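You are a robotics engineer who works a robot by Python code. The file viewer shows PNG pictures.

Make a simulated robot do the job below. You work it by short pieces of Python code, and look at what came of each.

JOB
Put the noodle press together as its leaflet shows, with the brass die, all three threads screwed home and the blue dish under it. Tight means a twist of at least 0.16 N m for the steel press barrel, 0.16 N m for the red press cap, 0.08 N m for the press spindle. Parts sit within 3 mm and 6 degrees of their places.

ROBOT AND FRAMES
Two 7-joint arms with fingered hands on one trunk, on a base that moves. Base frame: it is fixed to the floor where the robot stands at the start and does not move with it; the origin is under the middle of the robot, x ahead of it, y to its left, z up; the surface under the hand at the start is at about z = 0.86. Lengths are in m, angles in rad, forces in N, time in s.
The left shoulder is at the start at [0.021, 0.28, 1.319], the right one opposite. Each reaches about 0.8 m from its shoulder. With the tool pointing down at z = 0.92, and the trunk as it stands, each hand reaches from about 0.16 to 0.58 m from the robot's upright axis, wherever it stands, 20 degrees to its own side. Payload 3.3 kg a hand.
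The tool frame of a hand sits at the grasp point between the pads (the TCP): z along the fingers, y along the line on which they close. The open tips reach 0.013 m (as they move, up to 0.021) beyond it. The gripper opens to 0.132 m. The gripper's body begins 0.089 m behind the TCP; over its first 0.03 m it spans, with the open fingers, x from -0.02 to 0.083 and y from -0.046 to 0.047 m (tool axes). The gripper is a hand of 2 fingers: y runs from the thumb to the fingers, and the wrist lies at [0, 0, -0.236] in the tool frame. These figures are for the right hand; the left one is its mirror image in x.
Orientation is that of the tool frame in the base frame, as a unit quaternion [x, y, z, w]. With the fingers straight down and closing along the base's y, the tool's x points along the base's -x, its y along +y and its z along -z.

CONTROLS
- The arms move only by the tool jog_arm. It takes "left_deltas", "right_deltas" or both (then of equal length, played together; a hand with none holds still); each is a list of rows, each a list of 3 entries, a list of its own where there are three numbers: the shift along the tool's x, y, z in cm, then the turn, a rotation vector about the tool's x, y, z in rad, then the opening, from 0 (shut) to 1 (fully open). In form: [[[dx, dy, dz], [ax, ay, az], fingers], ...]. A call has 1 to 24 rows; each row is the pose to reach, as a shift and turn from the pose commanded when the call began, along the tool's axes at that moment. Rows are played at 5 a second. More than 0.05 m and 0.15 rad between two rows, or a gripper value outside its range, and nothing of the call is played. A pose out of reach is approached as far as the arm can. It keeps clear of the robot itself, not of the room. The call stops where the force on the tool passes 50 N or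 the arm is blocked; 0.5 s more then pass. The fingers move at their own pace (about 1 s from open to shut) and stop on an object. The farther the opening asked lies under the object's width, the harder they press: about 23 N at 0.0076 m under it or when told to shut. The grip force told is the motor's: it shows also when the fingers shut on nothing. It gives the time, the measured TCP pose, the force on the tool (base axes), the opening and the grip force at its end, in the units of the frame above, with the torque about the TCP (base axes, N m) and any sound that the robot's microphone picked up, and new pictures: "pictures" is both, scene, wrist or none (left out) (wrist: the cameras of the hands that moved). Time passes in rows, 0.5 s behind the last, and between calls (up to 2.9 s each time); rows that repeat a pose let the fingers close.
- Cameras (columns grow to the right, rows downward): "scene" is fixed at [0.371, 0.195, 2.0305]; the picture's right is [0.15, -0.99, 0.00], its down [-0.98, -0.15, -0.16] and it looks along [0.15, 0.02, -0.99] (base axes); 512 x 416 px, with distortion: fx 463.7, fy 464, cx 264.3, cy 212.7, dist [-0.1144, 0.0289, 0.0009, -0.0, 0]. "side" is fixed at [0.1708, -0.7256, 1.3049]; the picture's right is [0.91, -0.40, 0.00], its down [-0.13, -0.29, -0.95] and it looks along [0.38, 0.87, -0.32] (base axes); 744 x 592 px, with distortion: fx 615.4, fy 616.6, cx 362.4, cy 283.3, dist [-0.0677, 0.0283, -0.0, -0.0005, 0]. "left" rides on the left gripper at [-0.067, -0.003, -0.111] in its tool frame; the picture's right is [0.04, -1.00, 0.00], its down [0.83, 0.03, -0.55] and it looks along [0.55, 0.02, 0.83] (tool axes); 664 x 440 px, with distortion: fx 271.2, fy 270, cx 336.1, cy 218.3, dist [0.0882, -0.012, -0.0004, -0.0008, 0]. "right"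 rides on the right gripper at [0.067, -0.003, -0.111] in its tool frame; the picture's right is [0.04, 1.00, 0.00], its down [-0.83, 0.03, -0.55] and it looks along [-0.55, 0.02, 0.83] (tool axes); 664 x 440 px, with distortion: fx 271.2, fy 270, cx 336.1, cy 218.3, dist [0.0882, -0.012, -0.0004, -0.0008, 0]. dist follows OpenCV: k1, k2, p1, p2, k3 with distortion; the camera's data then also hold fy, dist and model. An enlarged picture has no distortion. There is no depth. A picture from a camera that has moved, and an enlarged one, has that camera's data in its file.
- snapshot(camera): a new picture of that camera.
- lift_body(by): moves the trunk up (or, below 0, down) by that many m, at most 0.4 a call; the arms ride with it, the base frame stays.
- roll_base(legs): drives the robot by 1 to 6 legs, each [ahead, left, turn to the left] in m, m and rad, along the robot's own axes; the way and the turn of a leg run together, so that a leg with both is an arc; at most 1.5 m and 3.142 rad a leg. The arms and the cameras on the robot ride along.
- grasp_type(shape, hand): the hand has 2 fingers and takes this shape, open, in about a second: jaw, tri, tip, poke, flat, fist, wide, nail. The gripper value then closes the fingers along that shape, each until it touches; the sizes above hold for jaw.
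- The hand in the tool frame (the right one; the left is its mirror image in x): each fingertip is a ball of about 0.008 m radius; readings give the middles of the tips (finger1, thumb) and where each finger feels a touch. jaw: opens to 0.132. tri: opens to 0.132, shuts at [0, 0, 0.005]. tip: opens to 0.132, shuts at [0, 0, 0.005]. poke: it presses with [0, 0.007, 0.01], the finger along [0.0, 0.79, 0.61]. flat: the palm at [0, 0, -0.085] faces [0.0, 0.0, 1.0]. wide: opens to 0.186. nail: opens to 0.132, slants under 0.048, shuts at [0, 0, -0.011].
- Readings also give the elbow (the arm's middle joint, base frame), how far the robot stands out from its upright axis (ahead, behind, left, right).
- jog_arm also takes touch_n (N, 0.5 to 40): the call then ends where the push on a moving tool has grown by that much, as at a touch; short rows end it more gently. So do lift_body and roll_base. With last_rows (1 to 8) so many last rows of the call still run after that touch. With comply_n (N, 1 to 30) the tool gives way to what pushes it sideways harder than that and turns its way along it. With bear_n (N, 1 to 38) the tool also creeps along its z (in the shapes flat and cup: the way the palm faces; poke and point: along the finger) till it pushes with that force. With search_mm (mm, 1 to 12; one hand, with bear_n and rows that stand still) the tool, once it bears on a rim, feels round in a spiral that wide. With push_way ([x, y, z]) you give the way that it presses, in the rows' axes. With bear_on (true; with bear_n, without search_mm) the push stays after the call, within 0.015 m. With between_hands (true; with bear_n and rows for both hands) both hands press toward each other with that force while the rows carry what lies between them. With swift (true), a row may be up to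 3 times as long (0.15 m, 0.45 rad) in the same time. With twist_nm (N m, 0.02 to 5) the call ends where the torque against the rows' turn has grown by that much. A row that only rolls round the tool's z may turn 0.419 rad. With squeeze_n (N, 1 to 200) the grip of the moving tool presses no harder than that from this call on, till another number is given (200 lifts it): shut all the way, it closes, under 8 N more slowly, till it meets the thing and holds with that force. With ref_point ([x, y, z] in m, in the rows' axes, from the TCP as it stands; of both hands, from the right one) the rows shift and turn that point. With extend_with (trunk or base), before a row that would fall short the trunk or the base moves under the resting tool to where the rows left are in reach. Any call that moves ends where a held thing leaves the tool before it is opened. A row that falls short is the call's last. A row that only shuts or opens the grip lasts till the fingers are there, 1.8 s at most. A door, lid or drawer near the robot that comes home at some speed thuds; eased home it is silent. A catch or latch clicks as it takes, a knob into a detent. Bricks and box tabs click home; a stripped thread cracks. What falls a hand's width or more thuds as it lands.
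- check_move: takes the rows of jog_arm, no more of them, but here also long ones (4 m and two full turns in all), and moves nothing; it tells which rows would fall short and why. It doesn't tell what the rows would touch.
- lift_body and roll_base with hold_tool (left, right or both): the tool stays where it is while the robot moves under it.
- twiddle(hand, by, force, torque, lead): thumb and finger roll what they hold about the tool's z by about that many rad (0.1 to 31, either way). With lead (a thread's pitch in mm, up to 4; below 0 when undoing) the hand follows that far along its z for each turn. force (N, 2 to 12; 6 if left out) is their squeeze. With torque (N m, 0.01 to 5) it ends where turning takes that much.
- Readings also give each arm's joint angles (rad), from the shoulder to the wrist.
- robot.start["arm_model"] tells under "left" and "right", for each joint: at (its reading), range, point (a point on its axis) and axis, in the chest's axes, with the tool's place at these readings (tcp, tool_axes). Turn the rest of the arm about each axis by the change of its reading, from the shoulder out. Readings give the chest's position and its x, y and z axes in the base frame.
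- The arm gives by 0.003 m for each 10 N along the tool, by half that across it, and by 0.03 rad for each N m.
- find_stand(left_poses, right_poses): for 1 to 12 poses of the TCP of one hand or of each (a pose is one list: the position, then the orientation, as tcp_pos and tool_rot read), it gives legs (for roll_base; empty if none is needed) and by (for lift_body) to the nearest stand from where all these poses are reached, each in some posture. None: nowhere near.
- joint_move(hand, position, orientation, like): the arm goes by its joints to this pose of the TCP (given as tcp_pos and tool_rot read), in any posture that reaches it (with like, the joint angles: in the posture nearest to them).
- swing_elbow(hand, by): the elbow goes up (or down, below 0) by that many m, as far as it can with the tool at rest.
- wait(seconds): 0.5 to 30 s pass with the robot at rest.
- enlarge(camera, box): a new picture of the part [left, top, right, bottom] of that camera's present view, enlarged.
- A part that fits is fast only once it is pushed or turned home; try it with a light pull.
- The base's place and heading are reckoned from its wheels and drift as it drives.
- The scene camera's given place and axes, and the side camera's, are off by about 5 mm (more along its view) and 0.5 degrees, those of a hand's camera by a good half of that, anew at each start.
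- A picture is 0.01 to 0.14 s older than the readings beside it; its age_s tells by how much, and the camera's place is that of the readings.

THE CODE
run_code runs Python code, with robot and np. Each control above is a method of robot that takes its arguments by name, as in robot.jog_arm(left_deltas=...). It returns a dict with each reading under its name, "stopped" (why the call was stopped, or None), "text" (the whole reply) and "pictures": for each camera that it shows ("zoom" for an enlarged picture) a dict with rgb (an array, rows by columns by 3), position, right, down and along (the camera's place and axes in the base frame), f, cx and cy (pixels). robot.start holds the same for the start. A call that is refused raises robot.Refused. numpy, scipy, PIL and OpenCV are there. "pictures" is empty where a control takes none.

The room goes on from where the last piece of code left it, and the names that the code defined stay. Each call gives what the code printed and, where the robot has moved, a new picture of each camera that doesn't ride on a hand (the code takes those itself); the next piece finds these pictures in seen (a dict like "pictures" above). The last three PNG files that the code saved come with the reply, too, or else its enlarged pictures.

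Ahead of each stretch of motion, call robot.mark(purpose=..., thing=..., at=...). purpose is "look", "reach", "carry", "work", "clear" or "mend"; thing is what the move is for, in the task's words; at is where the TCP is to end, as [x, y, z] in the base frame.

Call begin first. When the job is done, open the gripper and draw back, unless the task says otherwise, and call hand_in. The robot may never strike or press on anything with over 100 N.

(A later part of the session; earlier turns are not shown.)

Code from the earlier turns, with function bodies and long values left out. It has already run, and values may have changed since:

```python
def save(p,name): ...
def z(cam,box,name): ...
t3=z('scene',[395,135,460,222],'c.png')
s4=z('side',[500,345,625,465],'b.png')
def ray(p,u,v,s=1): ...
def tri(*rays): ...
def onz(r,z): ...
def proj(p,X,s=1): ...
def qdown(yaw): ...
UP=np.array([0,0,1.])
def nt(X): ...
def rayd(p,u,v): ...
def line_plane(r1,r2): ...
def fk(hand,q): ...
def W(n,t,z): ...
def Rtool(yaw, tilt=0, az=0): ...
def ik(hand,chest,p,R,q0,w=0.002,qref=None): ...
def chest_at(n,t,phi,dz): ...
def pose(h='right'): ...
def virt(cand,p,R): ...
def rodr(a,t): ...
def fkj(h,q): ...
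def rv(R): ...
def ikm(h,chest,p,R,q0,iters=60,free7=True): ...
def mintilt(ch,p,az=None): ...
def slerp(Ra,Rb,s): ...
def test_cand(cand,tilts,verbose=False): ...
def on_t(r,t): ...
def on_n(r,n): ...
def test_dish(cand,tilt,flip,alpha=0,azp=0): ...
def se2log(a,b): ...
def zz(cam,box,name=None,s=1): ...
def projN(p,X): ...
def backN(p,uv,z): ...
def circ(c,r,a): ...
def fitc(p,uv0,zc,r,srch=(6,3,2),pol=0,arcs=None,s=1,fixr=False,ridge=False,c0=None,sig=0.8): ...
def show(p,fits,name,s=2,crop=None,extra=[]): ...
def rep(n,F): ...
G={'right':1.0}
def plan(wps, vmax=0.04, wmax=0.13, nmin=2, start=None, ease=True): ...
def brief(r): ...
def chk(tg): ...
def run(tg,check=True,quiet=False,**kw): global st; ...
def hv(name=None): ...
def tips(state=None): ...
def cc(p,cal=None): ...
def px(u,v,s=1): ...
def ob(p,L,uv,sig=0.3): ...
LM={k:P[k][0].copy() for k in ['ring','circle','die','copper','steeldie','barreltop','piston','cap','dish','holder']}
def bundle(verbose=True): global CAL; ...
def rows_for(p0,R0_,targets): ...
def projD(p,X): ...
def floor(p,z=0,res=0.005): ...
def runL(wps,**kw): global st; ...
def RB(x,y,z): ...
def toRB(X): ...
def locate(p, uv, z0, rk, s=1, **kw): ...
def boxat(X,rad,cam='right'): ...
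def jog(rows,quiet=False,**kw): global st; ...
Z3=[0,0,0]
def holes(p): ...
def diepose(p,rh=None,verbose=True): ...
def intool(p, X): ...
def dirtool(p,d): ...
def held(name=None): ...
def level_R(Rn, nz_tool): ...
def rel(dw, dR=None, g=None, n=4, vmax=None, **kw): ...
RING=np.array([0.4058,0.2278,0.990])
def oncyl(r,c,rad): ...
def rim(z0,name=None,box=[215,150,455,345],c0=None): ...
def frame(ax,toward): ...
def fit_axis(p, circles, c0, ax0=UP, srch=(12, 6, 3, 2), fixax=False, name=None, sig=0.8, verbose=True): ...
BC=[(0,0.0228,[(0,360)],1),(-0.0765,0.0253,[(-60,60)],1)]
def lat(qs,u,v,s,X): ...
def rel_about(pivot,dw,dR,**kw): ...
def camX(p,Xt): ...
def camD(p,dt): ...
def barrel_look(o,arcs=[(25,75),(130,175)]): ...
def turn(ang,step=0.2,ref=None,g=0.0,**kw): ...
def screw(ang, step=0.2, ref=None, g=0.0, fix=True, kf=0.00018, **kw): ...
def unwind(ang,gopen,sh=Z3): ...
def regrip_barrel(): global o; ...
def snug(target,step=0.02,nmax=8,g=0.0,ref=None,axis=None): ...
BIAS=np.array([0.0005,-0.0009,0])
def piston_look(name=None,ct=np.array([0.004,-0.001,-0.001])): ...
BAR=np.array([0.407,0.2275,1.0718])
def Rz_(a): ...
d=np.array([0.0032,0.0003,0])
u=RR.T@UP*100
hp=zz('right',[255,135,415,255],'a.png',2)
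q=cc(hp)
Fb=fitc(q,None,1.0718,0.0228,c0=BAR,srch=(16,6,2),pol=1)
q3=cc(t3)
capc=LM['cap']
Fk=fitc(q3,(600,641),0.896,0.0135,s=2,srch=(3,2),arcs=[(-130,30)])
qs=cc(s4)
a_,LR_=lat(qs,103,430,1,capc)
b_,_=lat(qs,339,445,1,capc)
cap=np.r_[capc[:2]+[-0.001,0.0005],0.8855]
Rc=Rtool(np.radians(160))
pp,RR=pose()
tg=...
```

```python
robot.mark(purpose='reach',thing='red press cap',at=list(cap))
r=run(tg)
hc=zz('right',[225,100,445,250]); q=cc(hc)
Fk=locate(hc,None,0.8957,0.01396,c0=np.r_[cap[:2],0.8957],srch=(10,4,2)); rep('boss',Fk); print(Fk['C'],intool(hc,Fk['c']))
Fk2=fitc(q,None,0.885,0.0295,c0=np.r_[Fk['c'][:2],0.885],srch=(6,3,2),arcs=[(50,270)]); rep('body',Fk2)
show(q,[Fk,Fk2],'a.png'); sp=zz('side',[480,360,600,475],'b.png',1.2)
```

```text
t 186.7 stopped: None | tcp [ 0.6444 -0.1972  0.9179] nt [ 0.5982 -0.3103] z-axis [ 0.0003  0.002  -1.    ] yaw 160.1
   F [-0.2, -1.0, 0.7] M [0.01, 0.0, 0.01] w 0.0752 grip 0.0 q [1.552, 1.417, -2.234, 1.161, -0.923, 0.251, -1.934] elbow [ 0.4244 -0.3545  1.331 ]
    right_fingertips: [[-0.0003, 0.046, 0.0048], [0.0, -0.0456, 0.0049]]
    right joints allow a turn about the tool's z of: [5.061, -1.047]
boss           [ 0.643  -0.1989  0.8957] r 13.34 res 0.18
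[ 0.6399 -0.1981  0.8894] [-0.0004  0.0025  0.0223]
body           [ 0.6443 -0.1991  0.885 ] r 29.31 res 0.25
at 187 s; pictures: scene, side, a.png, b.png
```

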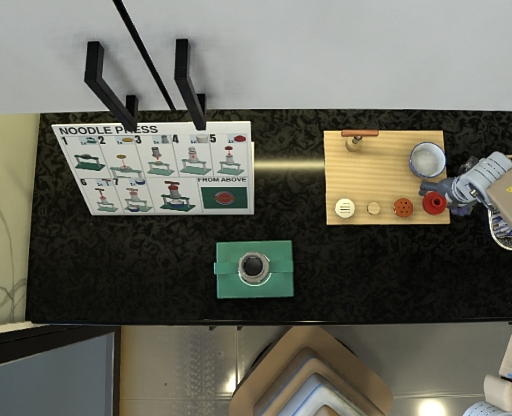

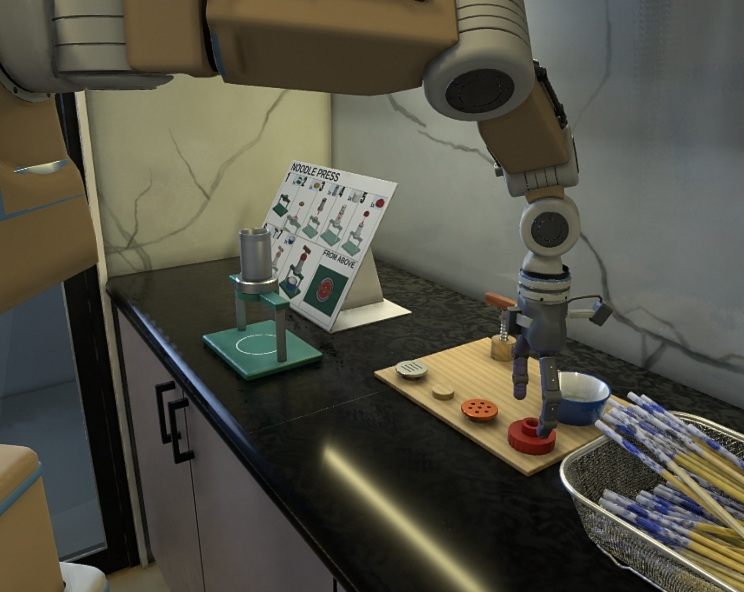

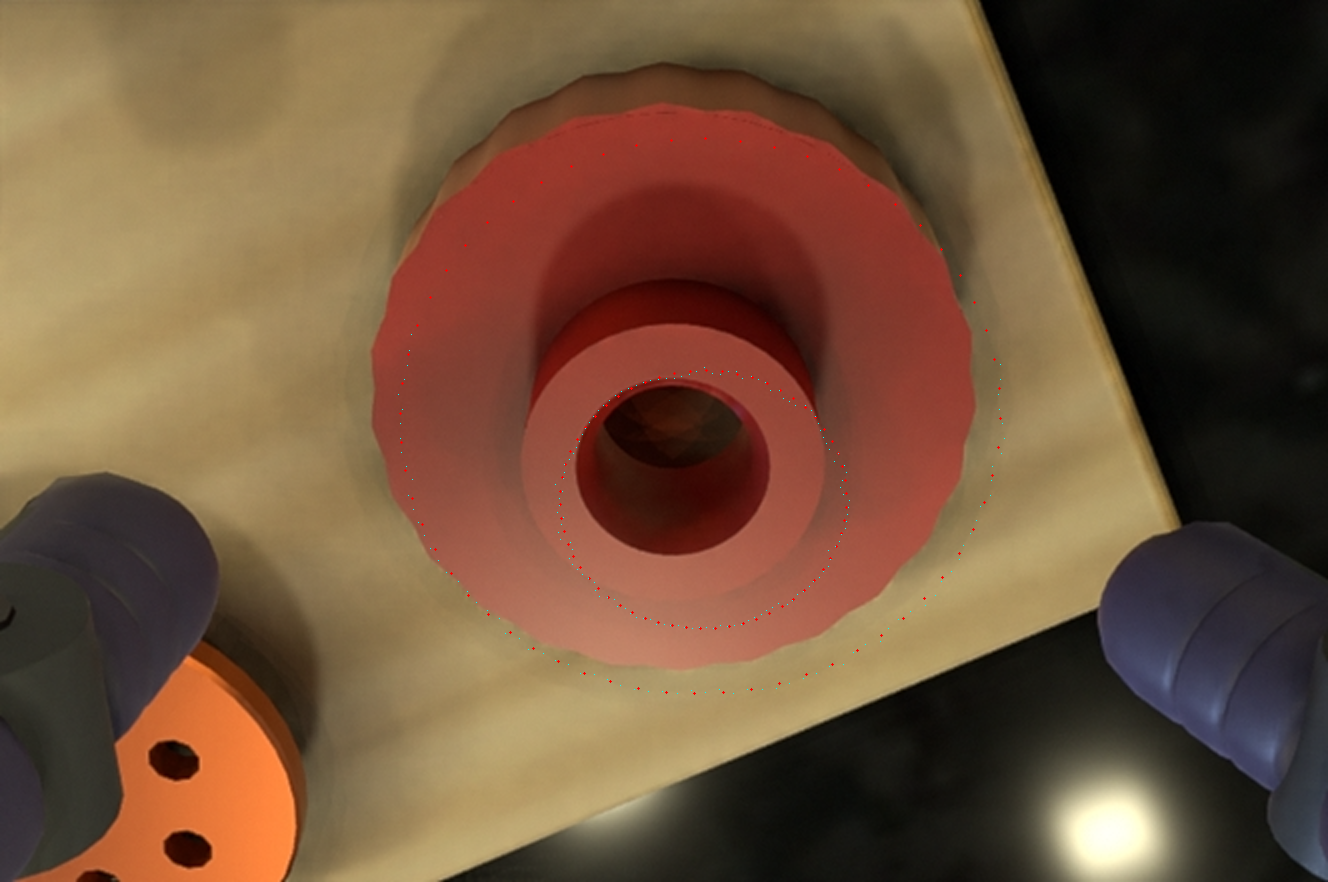

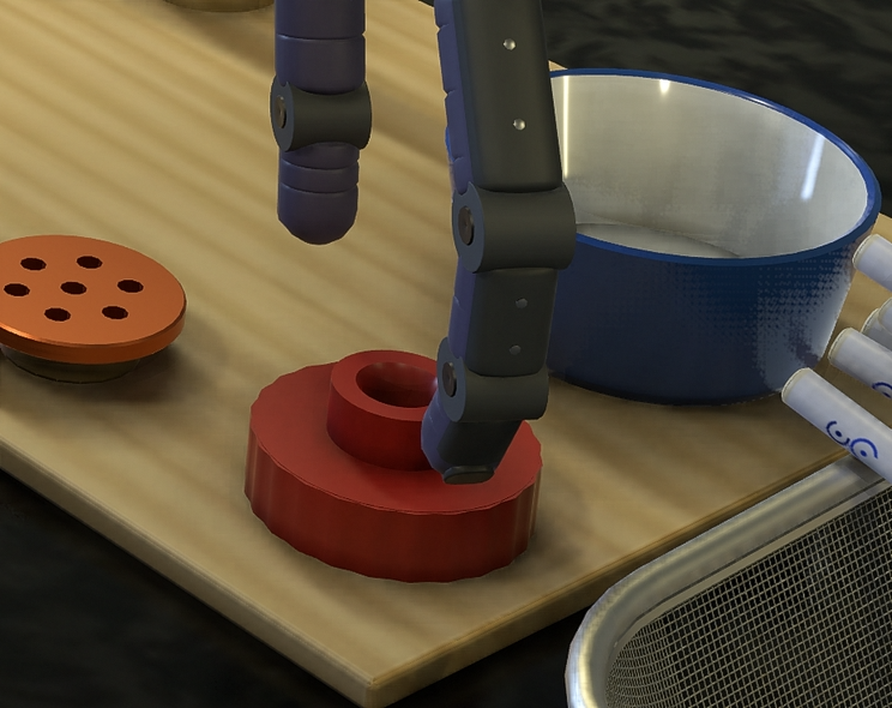

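```python
Fh=fitc(q,(673,468),0.8957,0.009,s=2,srch=(4,2),pol=1); rep('hole',Fh); RHo=Fh['r']
Fk=fitc(q,(673,468),0.8957,0.014,s=2,srch=(3,2),arcs=[(-90,50)]); rep('boss',Fk)
Fk2=fitc(q,None,0.885,0.0295,c0=np.r_[Fh['c'][:2],0.885],srch=(4,3),arcs=[(50,270)]); rep('body',Fk2)
gp=np.r_[Fh['c'][:2],0.8797]; e=intool(hc,gp)-BIAS-np.array([0,0,0.0048]); print('grasp in tool',e)
pp,RR=pose()
r=rel(RR@e+[0,0,0.0008],dR=rv(Rc@RR.T),g=0.545,n=6)
def cap_look(c0t,name=None):
    hc=zz('right',[235,135,435,275]); q=cc(hc); c=camX(hc,c0t)
    Fh=locate(hc,None,c[2],RHo,c0=c,srch=(20,8,3,2),pol=1); t=intool(hc,Fh['C']); print('hole',Fh['C'],'tool',t,'res %.2f'%Fh['res'])
    if name: show(q,[Fh],name)
    return hc,Fh,t
hc,Fh,t=cap_look(np.array([0.0005,-0.001,-0.011]),'a.png'); sp=zz('side',[480,380,580,470],'b.png',1.2)
```

```text
hole           [ 0.6474 -0.1973  0.8957] r 8.90 res 0.00
boss           [ 0.6474 -0.1974  0.8957] r 13.90 res 0.00
body           [ 0.6479 -0.1975  0.885 ] r 29.09 res 0.17
grasp in tool [0.0027 0.0005 0.0335]
t 188.5 stopped: None | tcp [ 0.6457 -0.2004  0.8837] nt [ 0.5989 -0.3137] z-axis [-0.0023 -0.0016 -1.    ] yaw 160.1
   F [0.3, 0.4, -0.3] M [0.0, -0.01, -0.01] w 0.0724 grip 0.1 q [1.377, 1.333, -2.253, 1.066, -0.747, 0.337, -1.868] elbow [ 0.4305 -0.3348  1.3168]
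    right_fingertips: [[-0.0004, 0.0437, 0.0044], [-0.0001, -0.0452, 0.0056]]
    right joints allow a turn about the tool's z of: [5.236, -1.222]
hole [ 0.6463 -0.1981  0.8951] tool [-0.0003 -0.0034 -0.0116] res 0.00
at 188 s; pictures: scene, side, a.png, b.png
```

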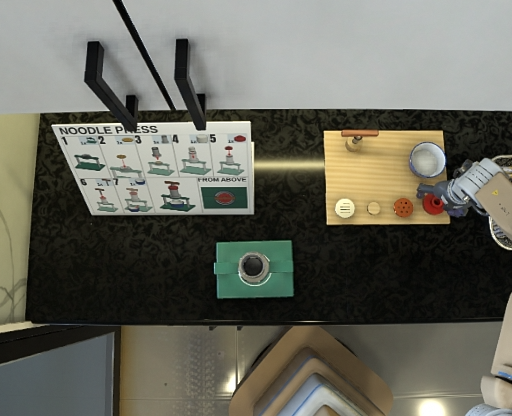

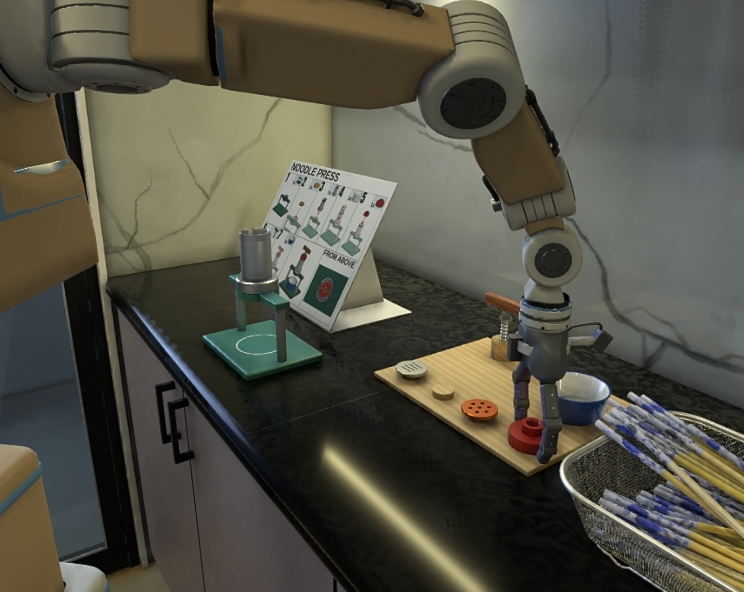

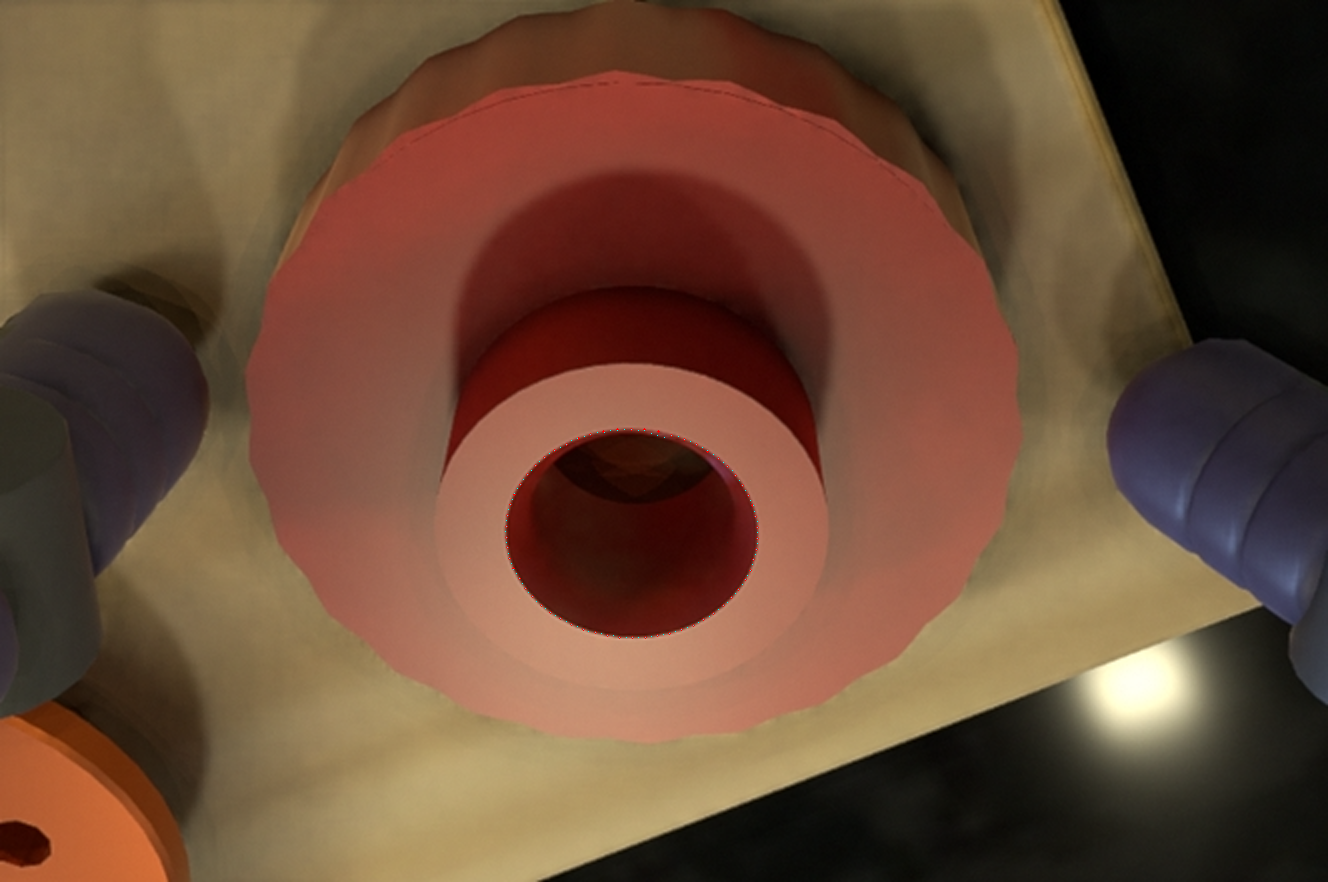

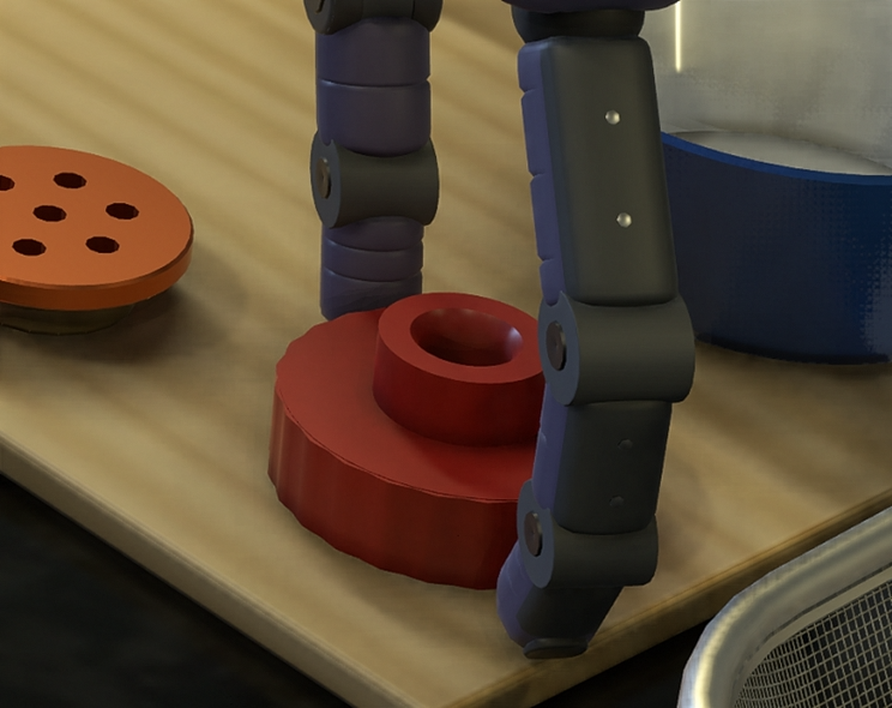

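```python
s_=[-0.05,-0.18,0]
r=jog([(s_,Z3,0.5),(s_,Z3,0.0),(s_,Z3,0.0),(s_,Z3,0.0)],squeeze_n=10)
hc,Fh,t0_=cap_look(np.array([0.0003,-0.001,-0.0116]))
robot.mark(purpose='carry',thing='red press cap',at=[0.407,0.2275,1.085])
r=jog([([0,0,-0.3],Z3,0),([0,0,-0.8],Z3,0),([0,0,-1.2],Z3,0)])
hc,Fh,t=cap_look(t0_,'a.png'); sp=zz('side',[480,370,580,460],'b.png',1.2)
```

```text
t 190.2 stopped: None | tcp [ 0.6469 -0.1987  0.8827] nt [ 0.6004 -0.3122] z-axis [-0.002   0.0003 -1.    ] yaw 160.1
   F [-0.5, 0.2, 0.0] M [-0.03, 0.01, -0.01] w 0.0532 grip 9.7 q [1.379, 1.328, -2.251, 1.065, -0.75, 0.337, -1.864] elbow [ 0.4322 -0.3345  1.3123]
    right_mean force: [-0.29, 0.11, 0.0]
    right_fingertips: [[0.0, 0.0354, 0.0053], [0.0001, -0.0349, 0.0046]]
    right_touch: [[0.0005, 0.0305, 0.0048], [-0.0006, -0.0282, 0.0051]]
    right joints allow a turn about the tool's z of: [5.236, -1.222]
hole [ 0.6472 -0.1972  0.8959] tool [ 0.0004 -0.0007 -0.0112] res 0.00
t 191.1 stopped: None | tcp [ 0.648  -0.1979  0.8946] nt [ 0.6016 -0.3116] z-axis [-0.002   0.0003 -1.    ] yaw 160.1
   F [0.1, -0.1, -1.0] M [0.0, -0.01, 0.02] w 0.0532 grip 10.3 q [1.431, 1.353, -2.244, 1.087, -0.805, 0.316, -1.892] elbow [ 0.4281 -0.3397  1.3212]
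    right_fingertips: [[0.0, 0.0354, 0.0053], [0.0001, -0.0349, 0.0046]]
    right_touch: [[0.0006, 0.0304, 0.0051], [-0.001, -0.029, 0.0049]]
    right joints allow a turn about the tool's z of: [5.061, -1.222]
hole [ 0.6488 -0.1981  0.9081] tool [ 0.0012 -0.0008 -0.0116] res 0.03
at 191 s; pictures: scene, side, a.png, b.png
```

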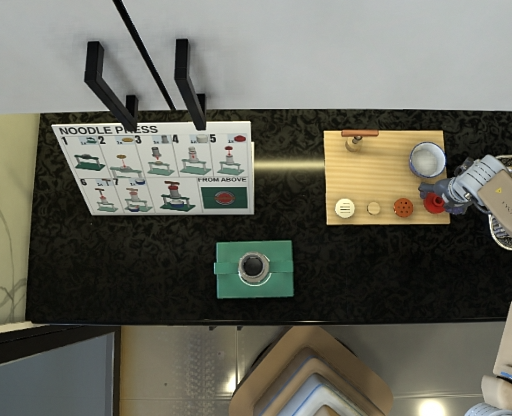

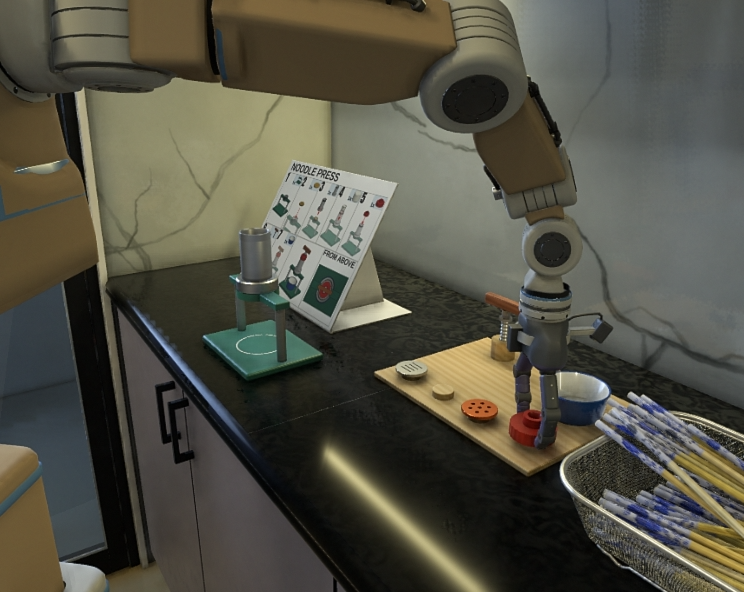

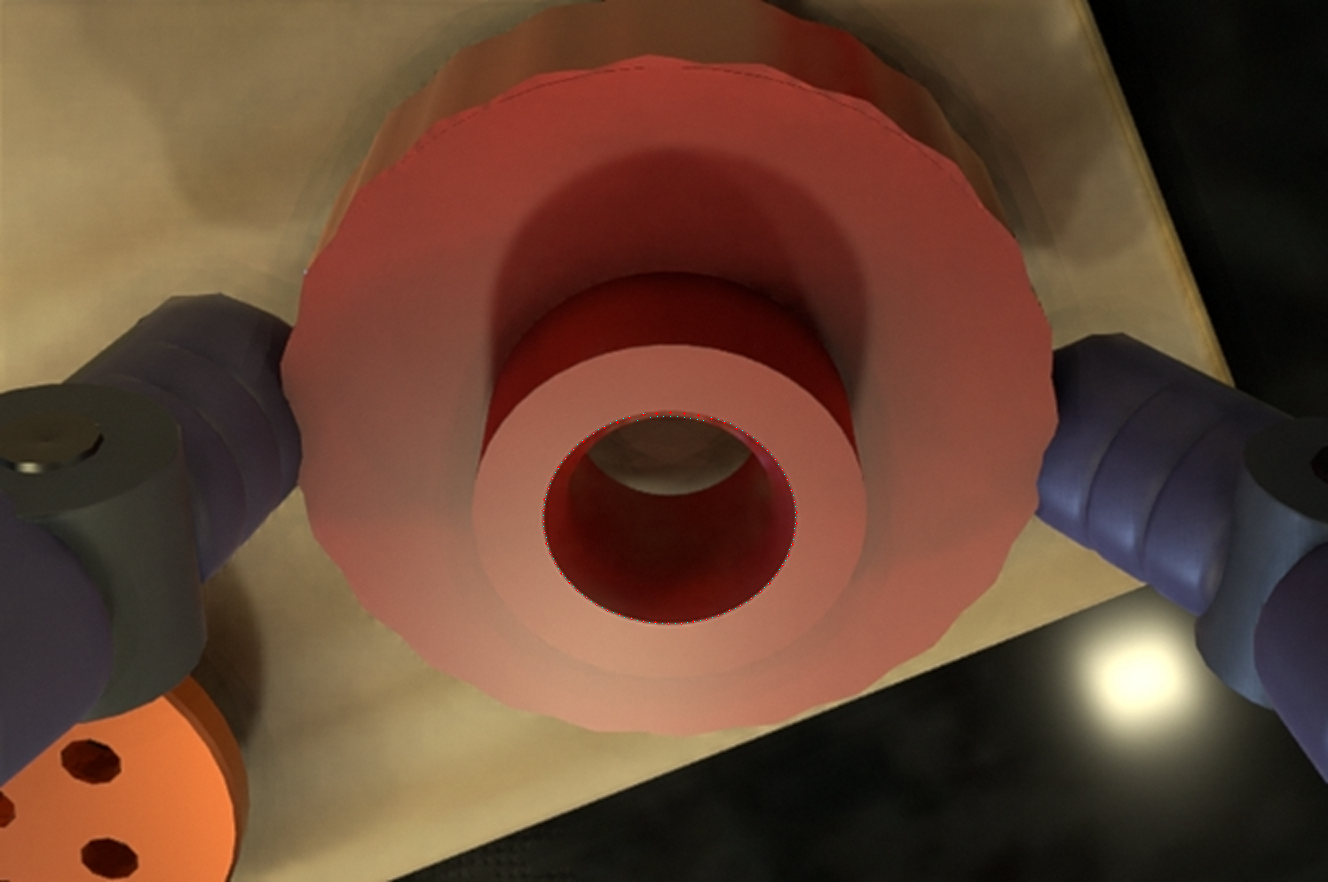

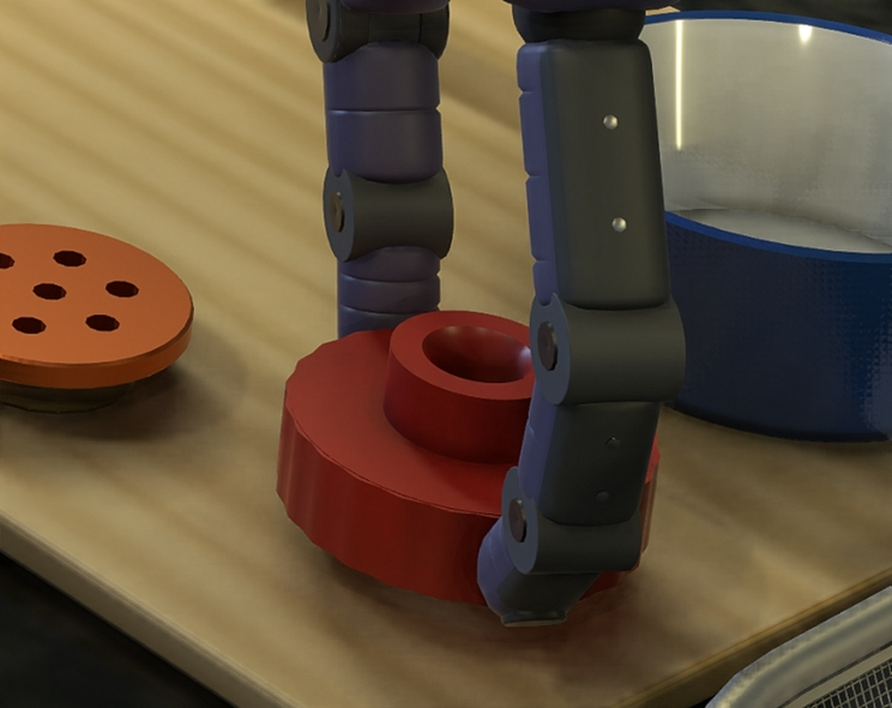

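```python
CC=[(0,RHo,[(70,290)],1),(0,0.0139,[(-65,65)],-1),(-0.0107,0.0292,[(-150,-100),(-60,60),(100,210)],0)]
hc=zz('right',[225,120,445,280]); o=fit_axis(hc,CC,camX(hc,t),srch=(6,3,2),name='c.png')
pp,RR=pose(); pt=BAR+[0,0,0.033]
tg=plan([(pp+W(0,0.005,0.03),Rtool(np.radians(163)),0),(W(0.58,-0.2,0.99),Rtool(np.radians(190)),0),(W(0.52,-0.02,1.09),Rtool(np.radians(232)),0),(pt+W(0.02,-0.04,0.014),Rtool(np.radians(260)),0),(pt,Rtool(np.radians(270)),0)],vmax=0.03); print(len(tg),chk(tg))
assert np.linalg.norm(o['ct']-t)<0.002
r=run(tg)
hc=zz('right',[225,120,445,280]); o=fit_axis(hc,CC,camX(hc,o['ct']),ax0=camD(hc,o['at']),srch=(8,4,2))
hc2=zz('right',[215,30,455,270],'a.png',2); sp=zz('side',[215,180,295,255],'b.png',1.5)
```

```text
{'c': array([ 0.6491, -0.1982,  0.9085]), 'ax': array([-0.0024,  0.0096,  1.    ]), 'res': np.float64(0.40585474176562064), 'ct': array([ 0.0015, -0.0008, -0.0119]), 'at': array([-0.0079, -0.01  , -1.    ])}
21 None
t 196.4 stopped: None | tcp [0.4057 0.2294 1.1016] nt [0.4404 0.1524] z-axis [ 0.0042 -0.0014 -1.    ] yaw -90.2
   F [0.2, -0.4, -1.9] M [-0.02, 0.01, 0.0] w 0.0527 grip 9.8 q [1.972, 0.295, -2.166, 1.278, -1.223, 0.494, -2.723] elbow [ 0.393  -0.0506  1.4467]
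    right_fingertips: [[0.0, 0.0354, 0.0053], [0.0001, -0.0349, 0.0046]]
    right_touch: [[0.0009, 0.0298, 0.0052], [-0.0011, -0.0287, 0.0049]]
    right joints allow a turn about the tool's z of: [5.76, -0.524]
{'c': array([0.4047, 0.2305, 1.1147]), 'ax': array([-0.0027,  0.0034,  1.    ]), 'res': np.float64(0.5415339191473703), 'ct': array([ 0.0019, -0.0009, -0.0117]), 'at': array([ 0.0019, -0.0002, -1.    ])}
at 196 s; pictures: scene, side, c.png, a.png, b.png
```

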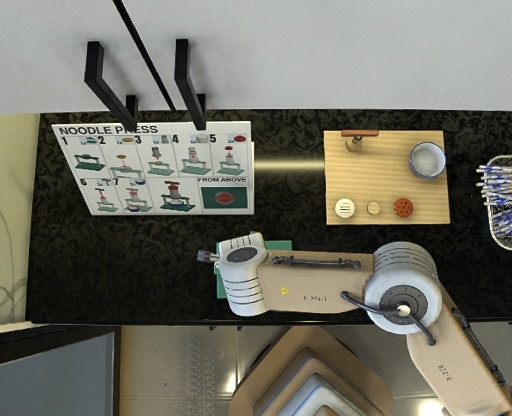

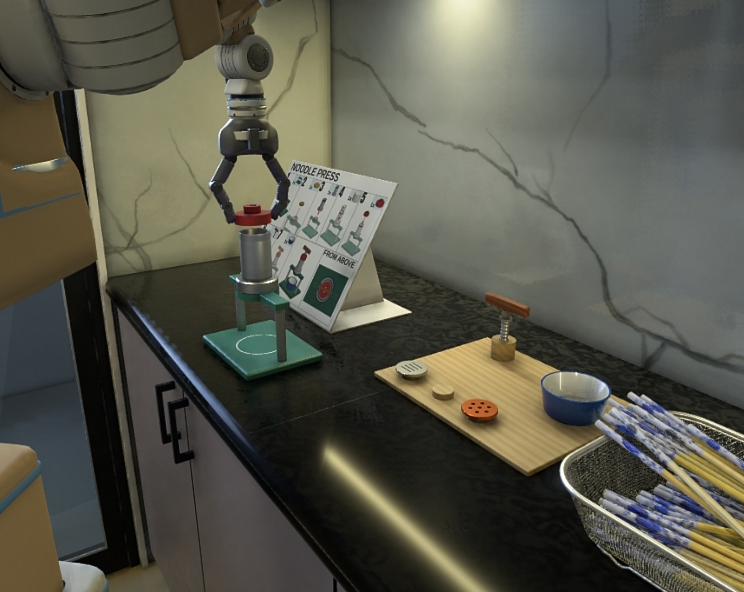

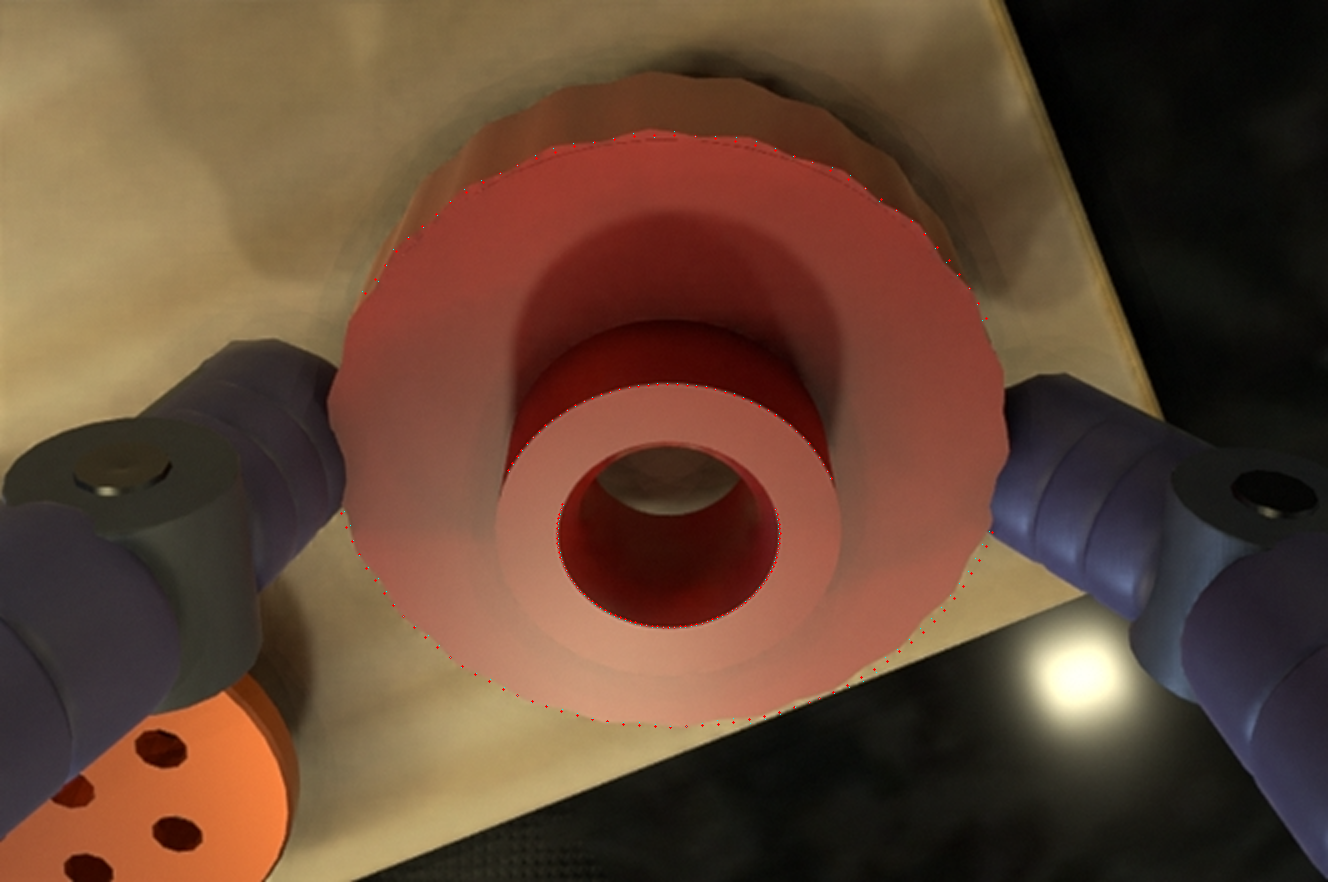

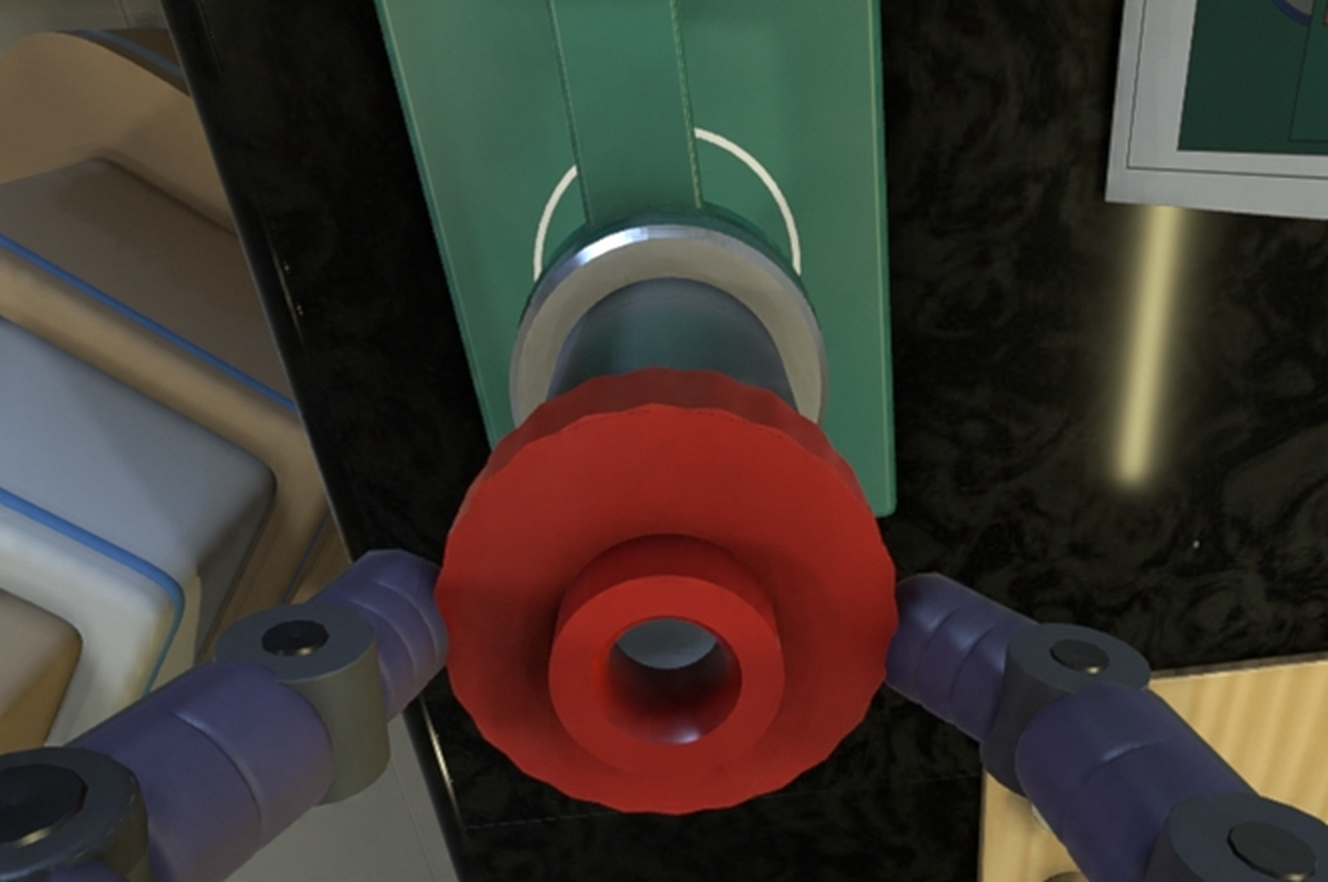

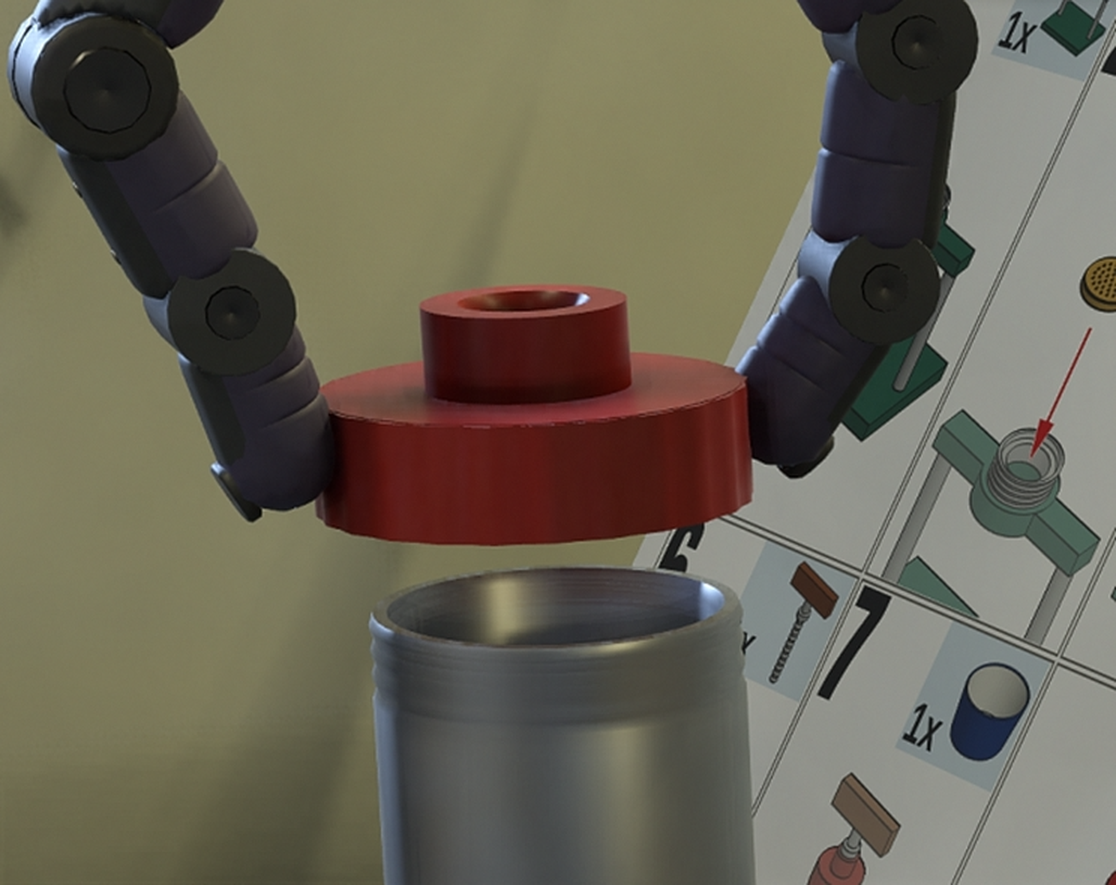

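```python
print(CC,BC,BAR,RING,G)
print(pose())
```

```text
[(0, np.float64(0.008904440647773149), [(70, 290)], 1), (0, 0.0139, [(-65, 65)], -1), (-0.0107, 0.0292, [(-150, -100), (-60, 60), (100, 210)], 0)] [(0, 0.0228, [(0, 360)], 1), (-0.0765, 0.0253, [(-60, 60)], 1)] [0.407  0.2275 1.0718] [0.4058 0.2278 0.99  ] {'right': 0.0, 'left': 1.0}
(array([0.4057, 0.2294, 1.1016]), array([[ 0.0028,  1.    ,  0.0042],
       [ 1.    , -0.0028, -0.0014],
       [-0.0014,  0.0042, -1.    ]]))
at 196 s; pictures: none, as the robot has not moved
```

```python
sp=zz('side',[215,180,295,255],'a.png',1.5); print(sp['rgb'].shape)
h=hv('b.png')
sc=zz('scene',[200,110,290,185],'c.png',1.5)
```

```text
(590, 744, 3)
at 196 s; pictures: a.png, b.png, c.png
```

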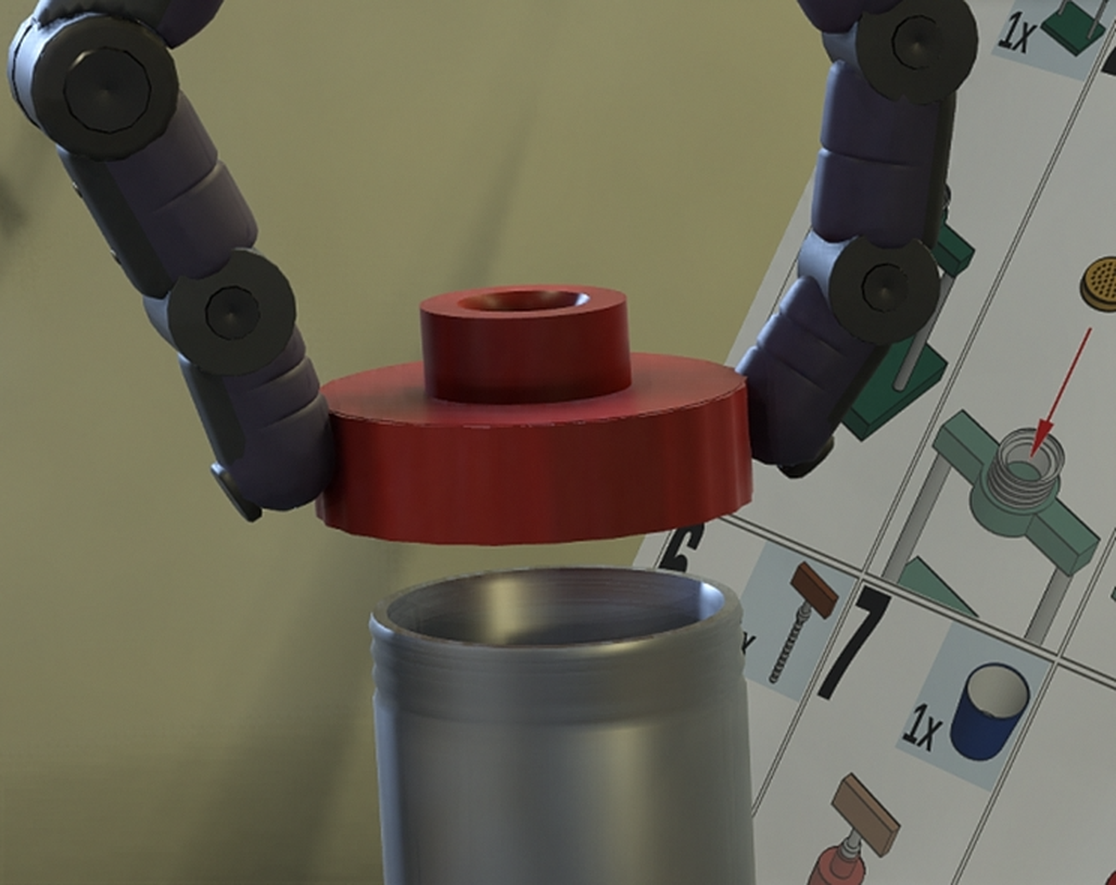

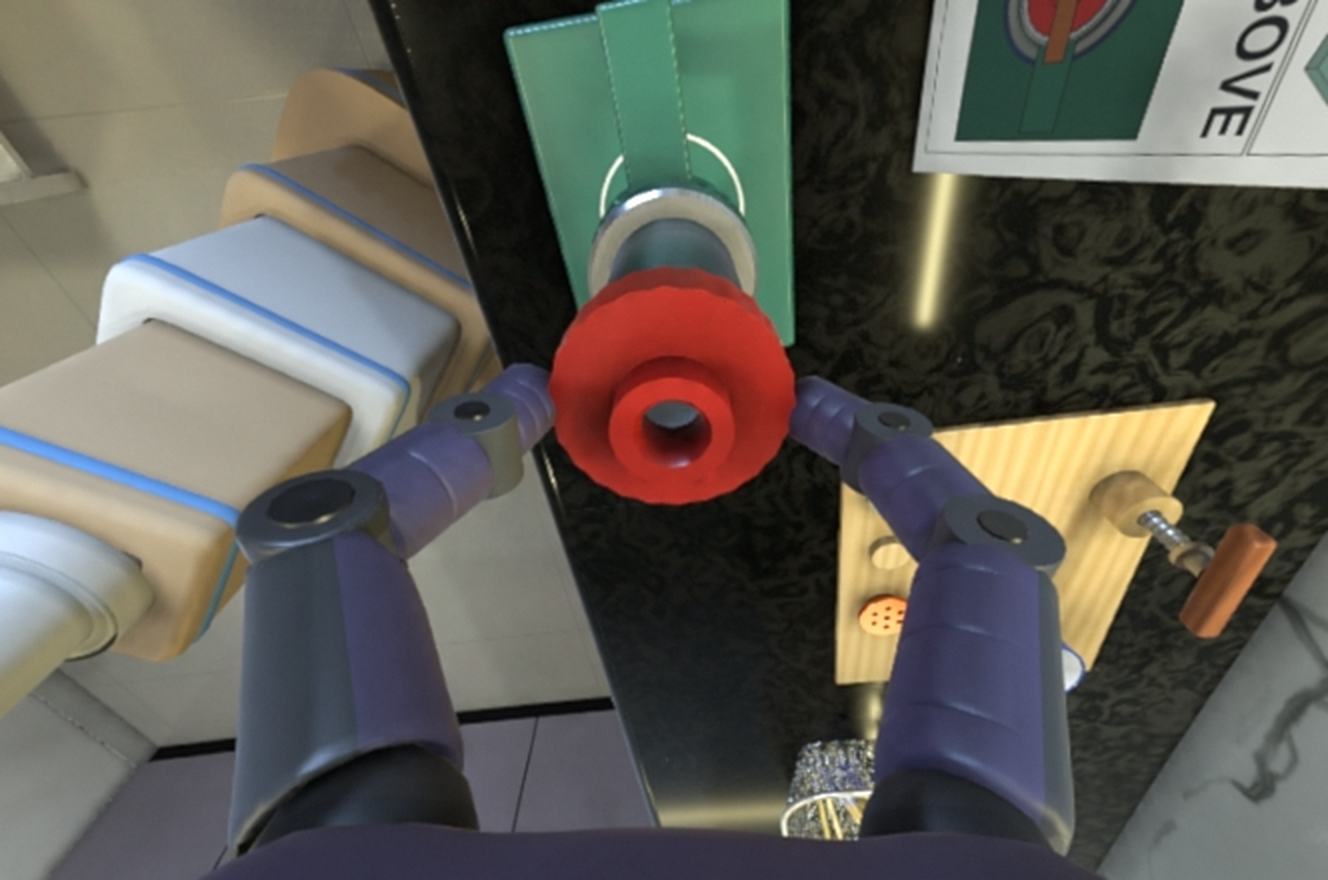

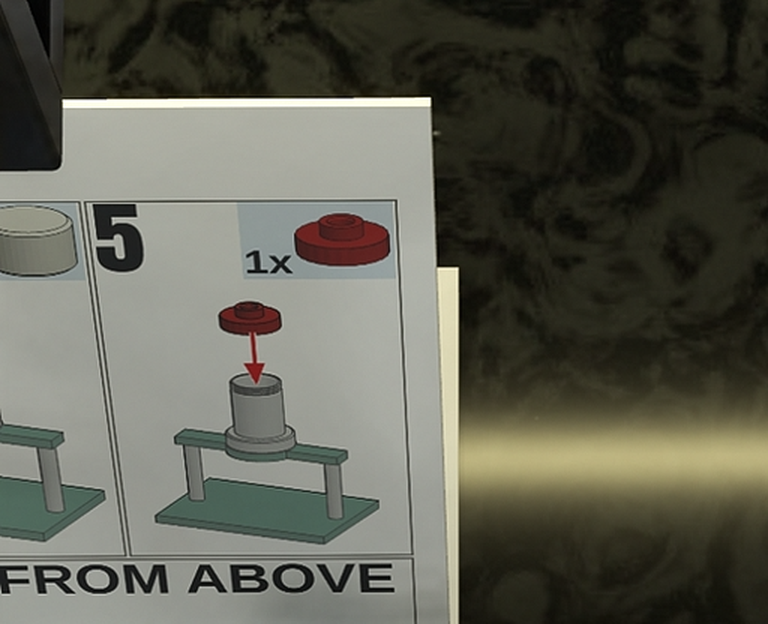

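```python
hc=zz('right',[255,50,425,260]); q=cc(hc)
print(hc['rgb'].shape)
F1=fitc(q,None,0.8746,0.0408,c0=[0.407,0.2272,0.8746],arcs=[(25,75),(130,175)],ridge=True,srch=(14,6,3),fixr=True)
F2=fitc(q,None,0.9953,0.0253,c0=[0.407,0.2272,0.9953],arcs=[(45,140)],srch=(10,5,3),pol=1,fixr=True)
print(F1['c'],F1['r'],F1['res'],F2['c'],F2['r'],F2['res'])
o=fit_axis(hc,CC,np.array([0.4047,0.2305,1.1147]),fixax=True)
show(q,[F1,F2],'a.png',s=2)
qs=cc(sp)
for u,v in [(534,508),(556,607),(523.5,300)]:
    print(lat(qs,u,v,1.5,BAR))
```

```text
(441, 664, 3)
[0.4059 0.2256 0.8746] 0.0408 0.00946306932394711 [0.4059 0.2253 0.9953] 0.0253 0.0018593486689807287
{'c': array([0.4047, 0.2305, 1.1148]), 'ax': array([0., 0., 1.]), 'res': np.float64(0.40565514936278946), 'ct': array([ 0.0019, -0.0009, -0.0118]), 'at': array([-0.0015,  0.0025, -1.    ])}
(array([0.4063, 0.2277, 1.0868]), array([ 0.9708, -0.2401,  0.    ]))
(array([0.4085, 0.2271, 1.0729]), array([ 0.9708, -0.2401,  0.    ]))
(array([0.4064, 0.2276, 1.1156]), array([ 0.9708, -0.2401,  0.    ]))
at 196 s; pictures: a.png
```

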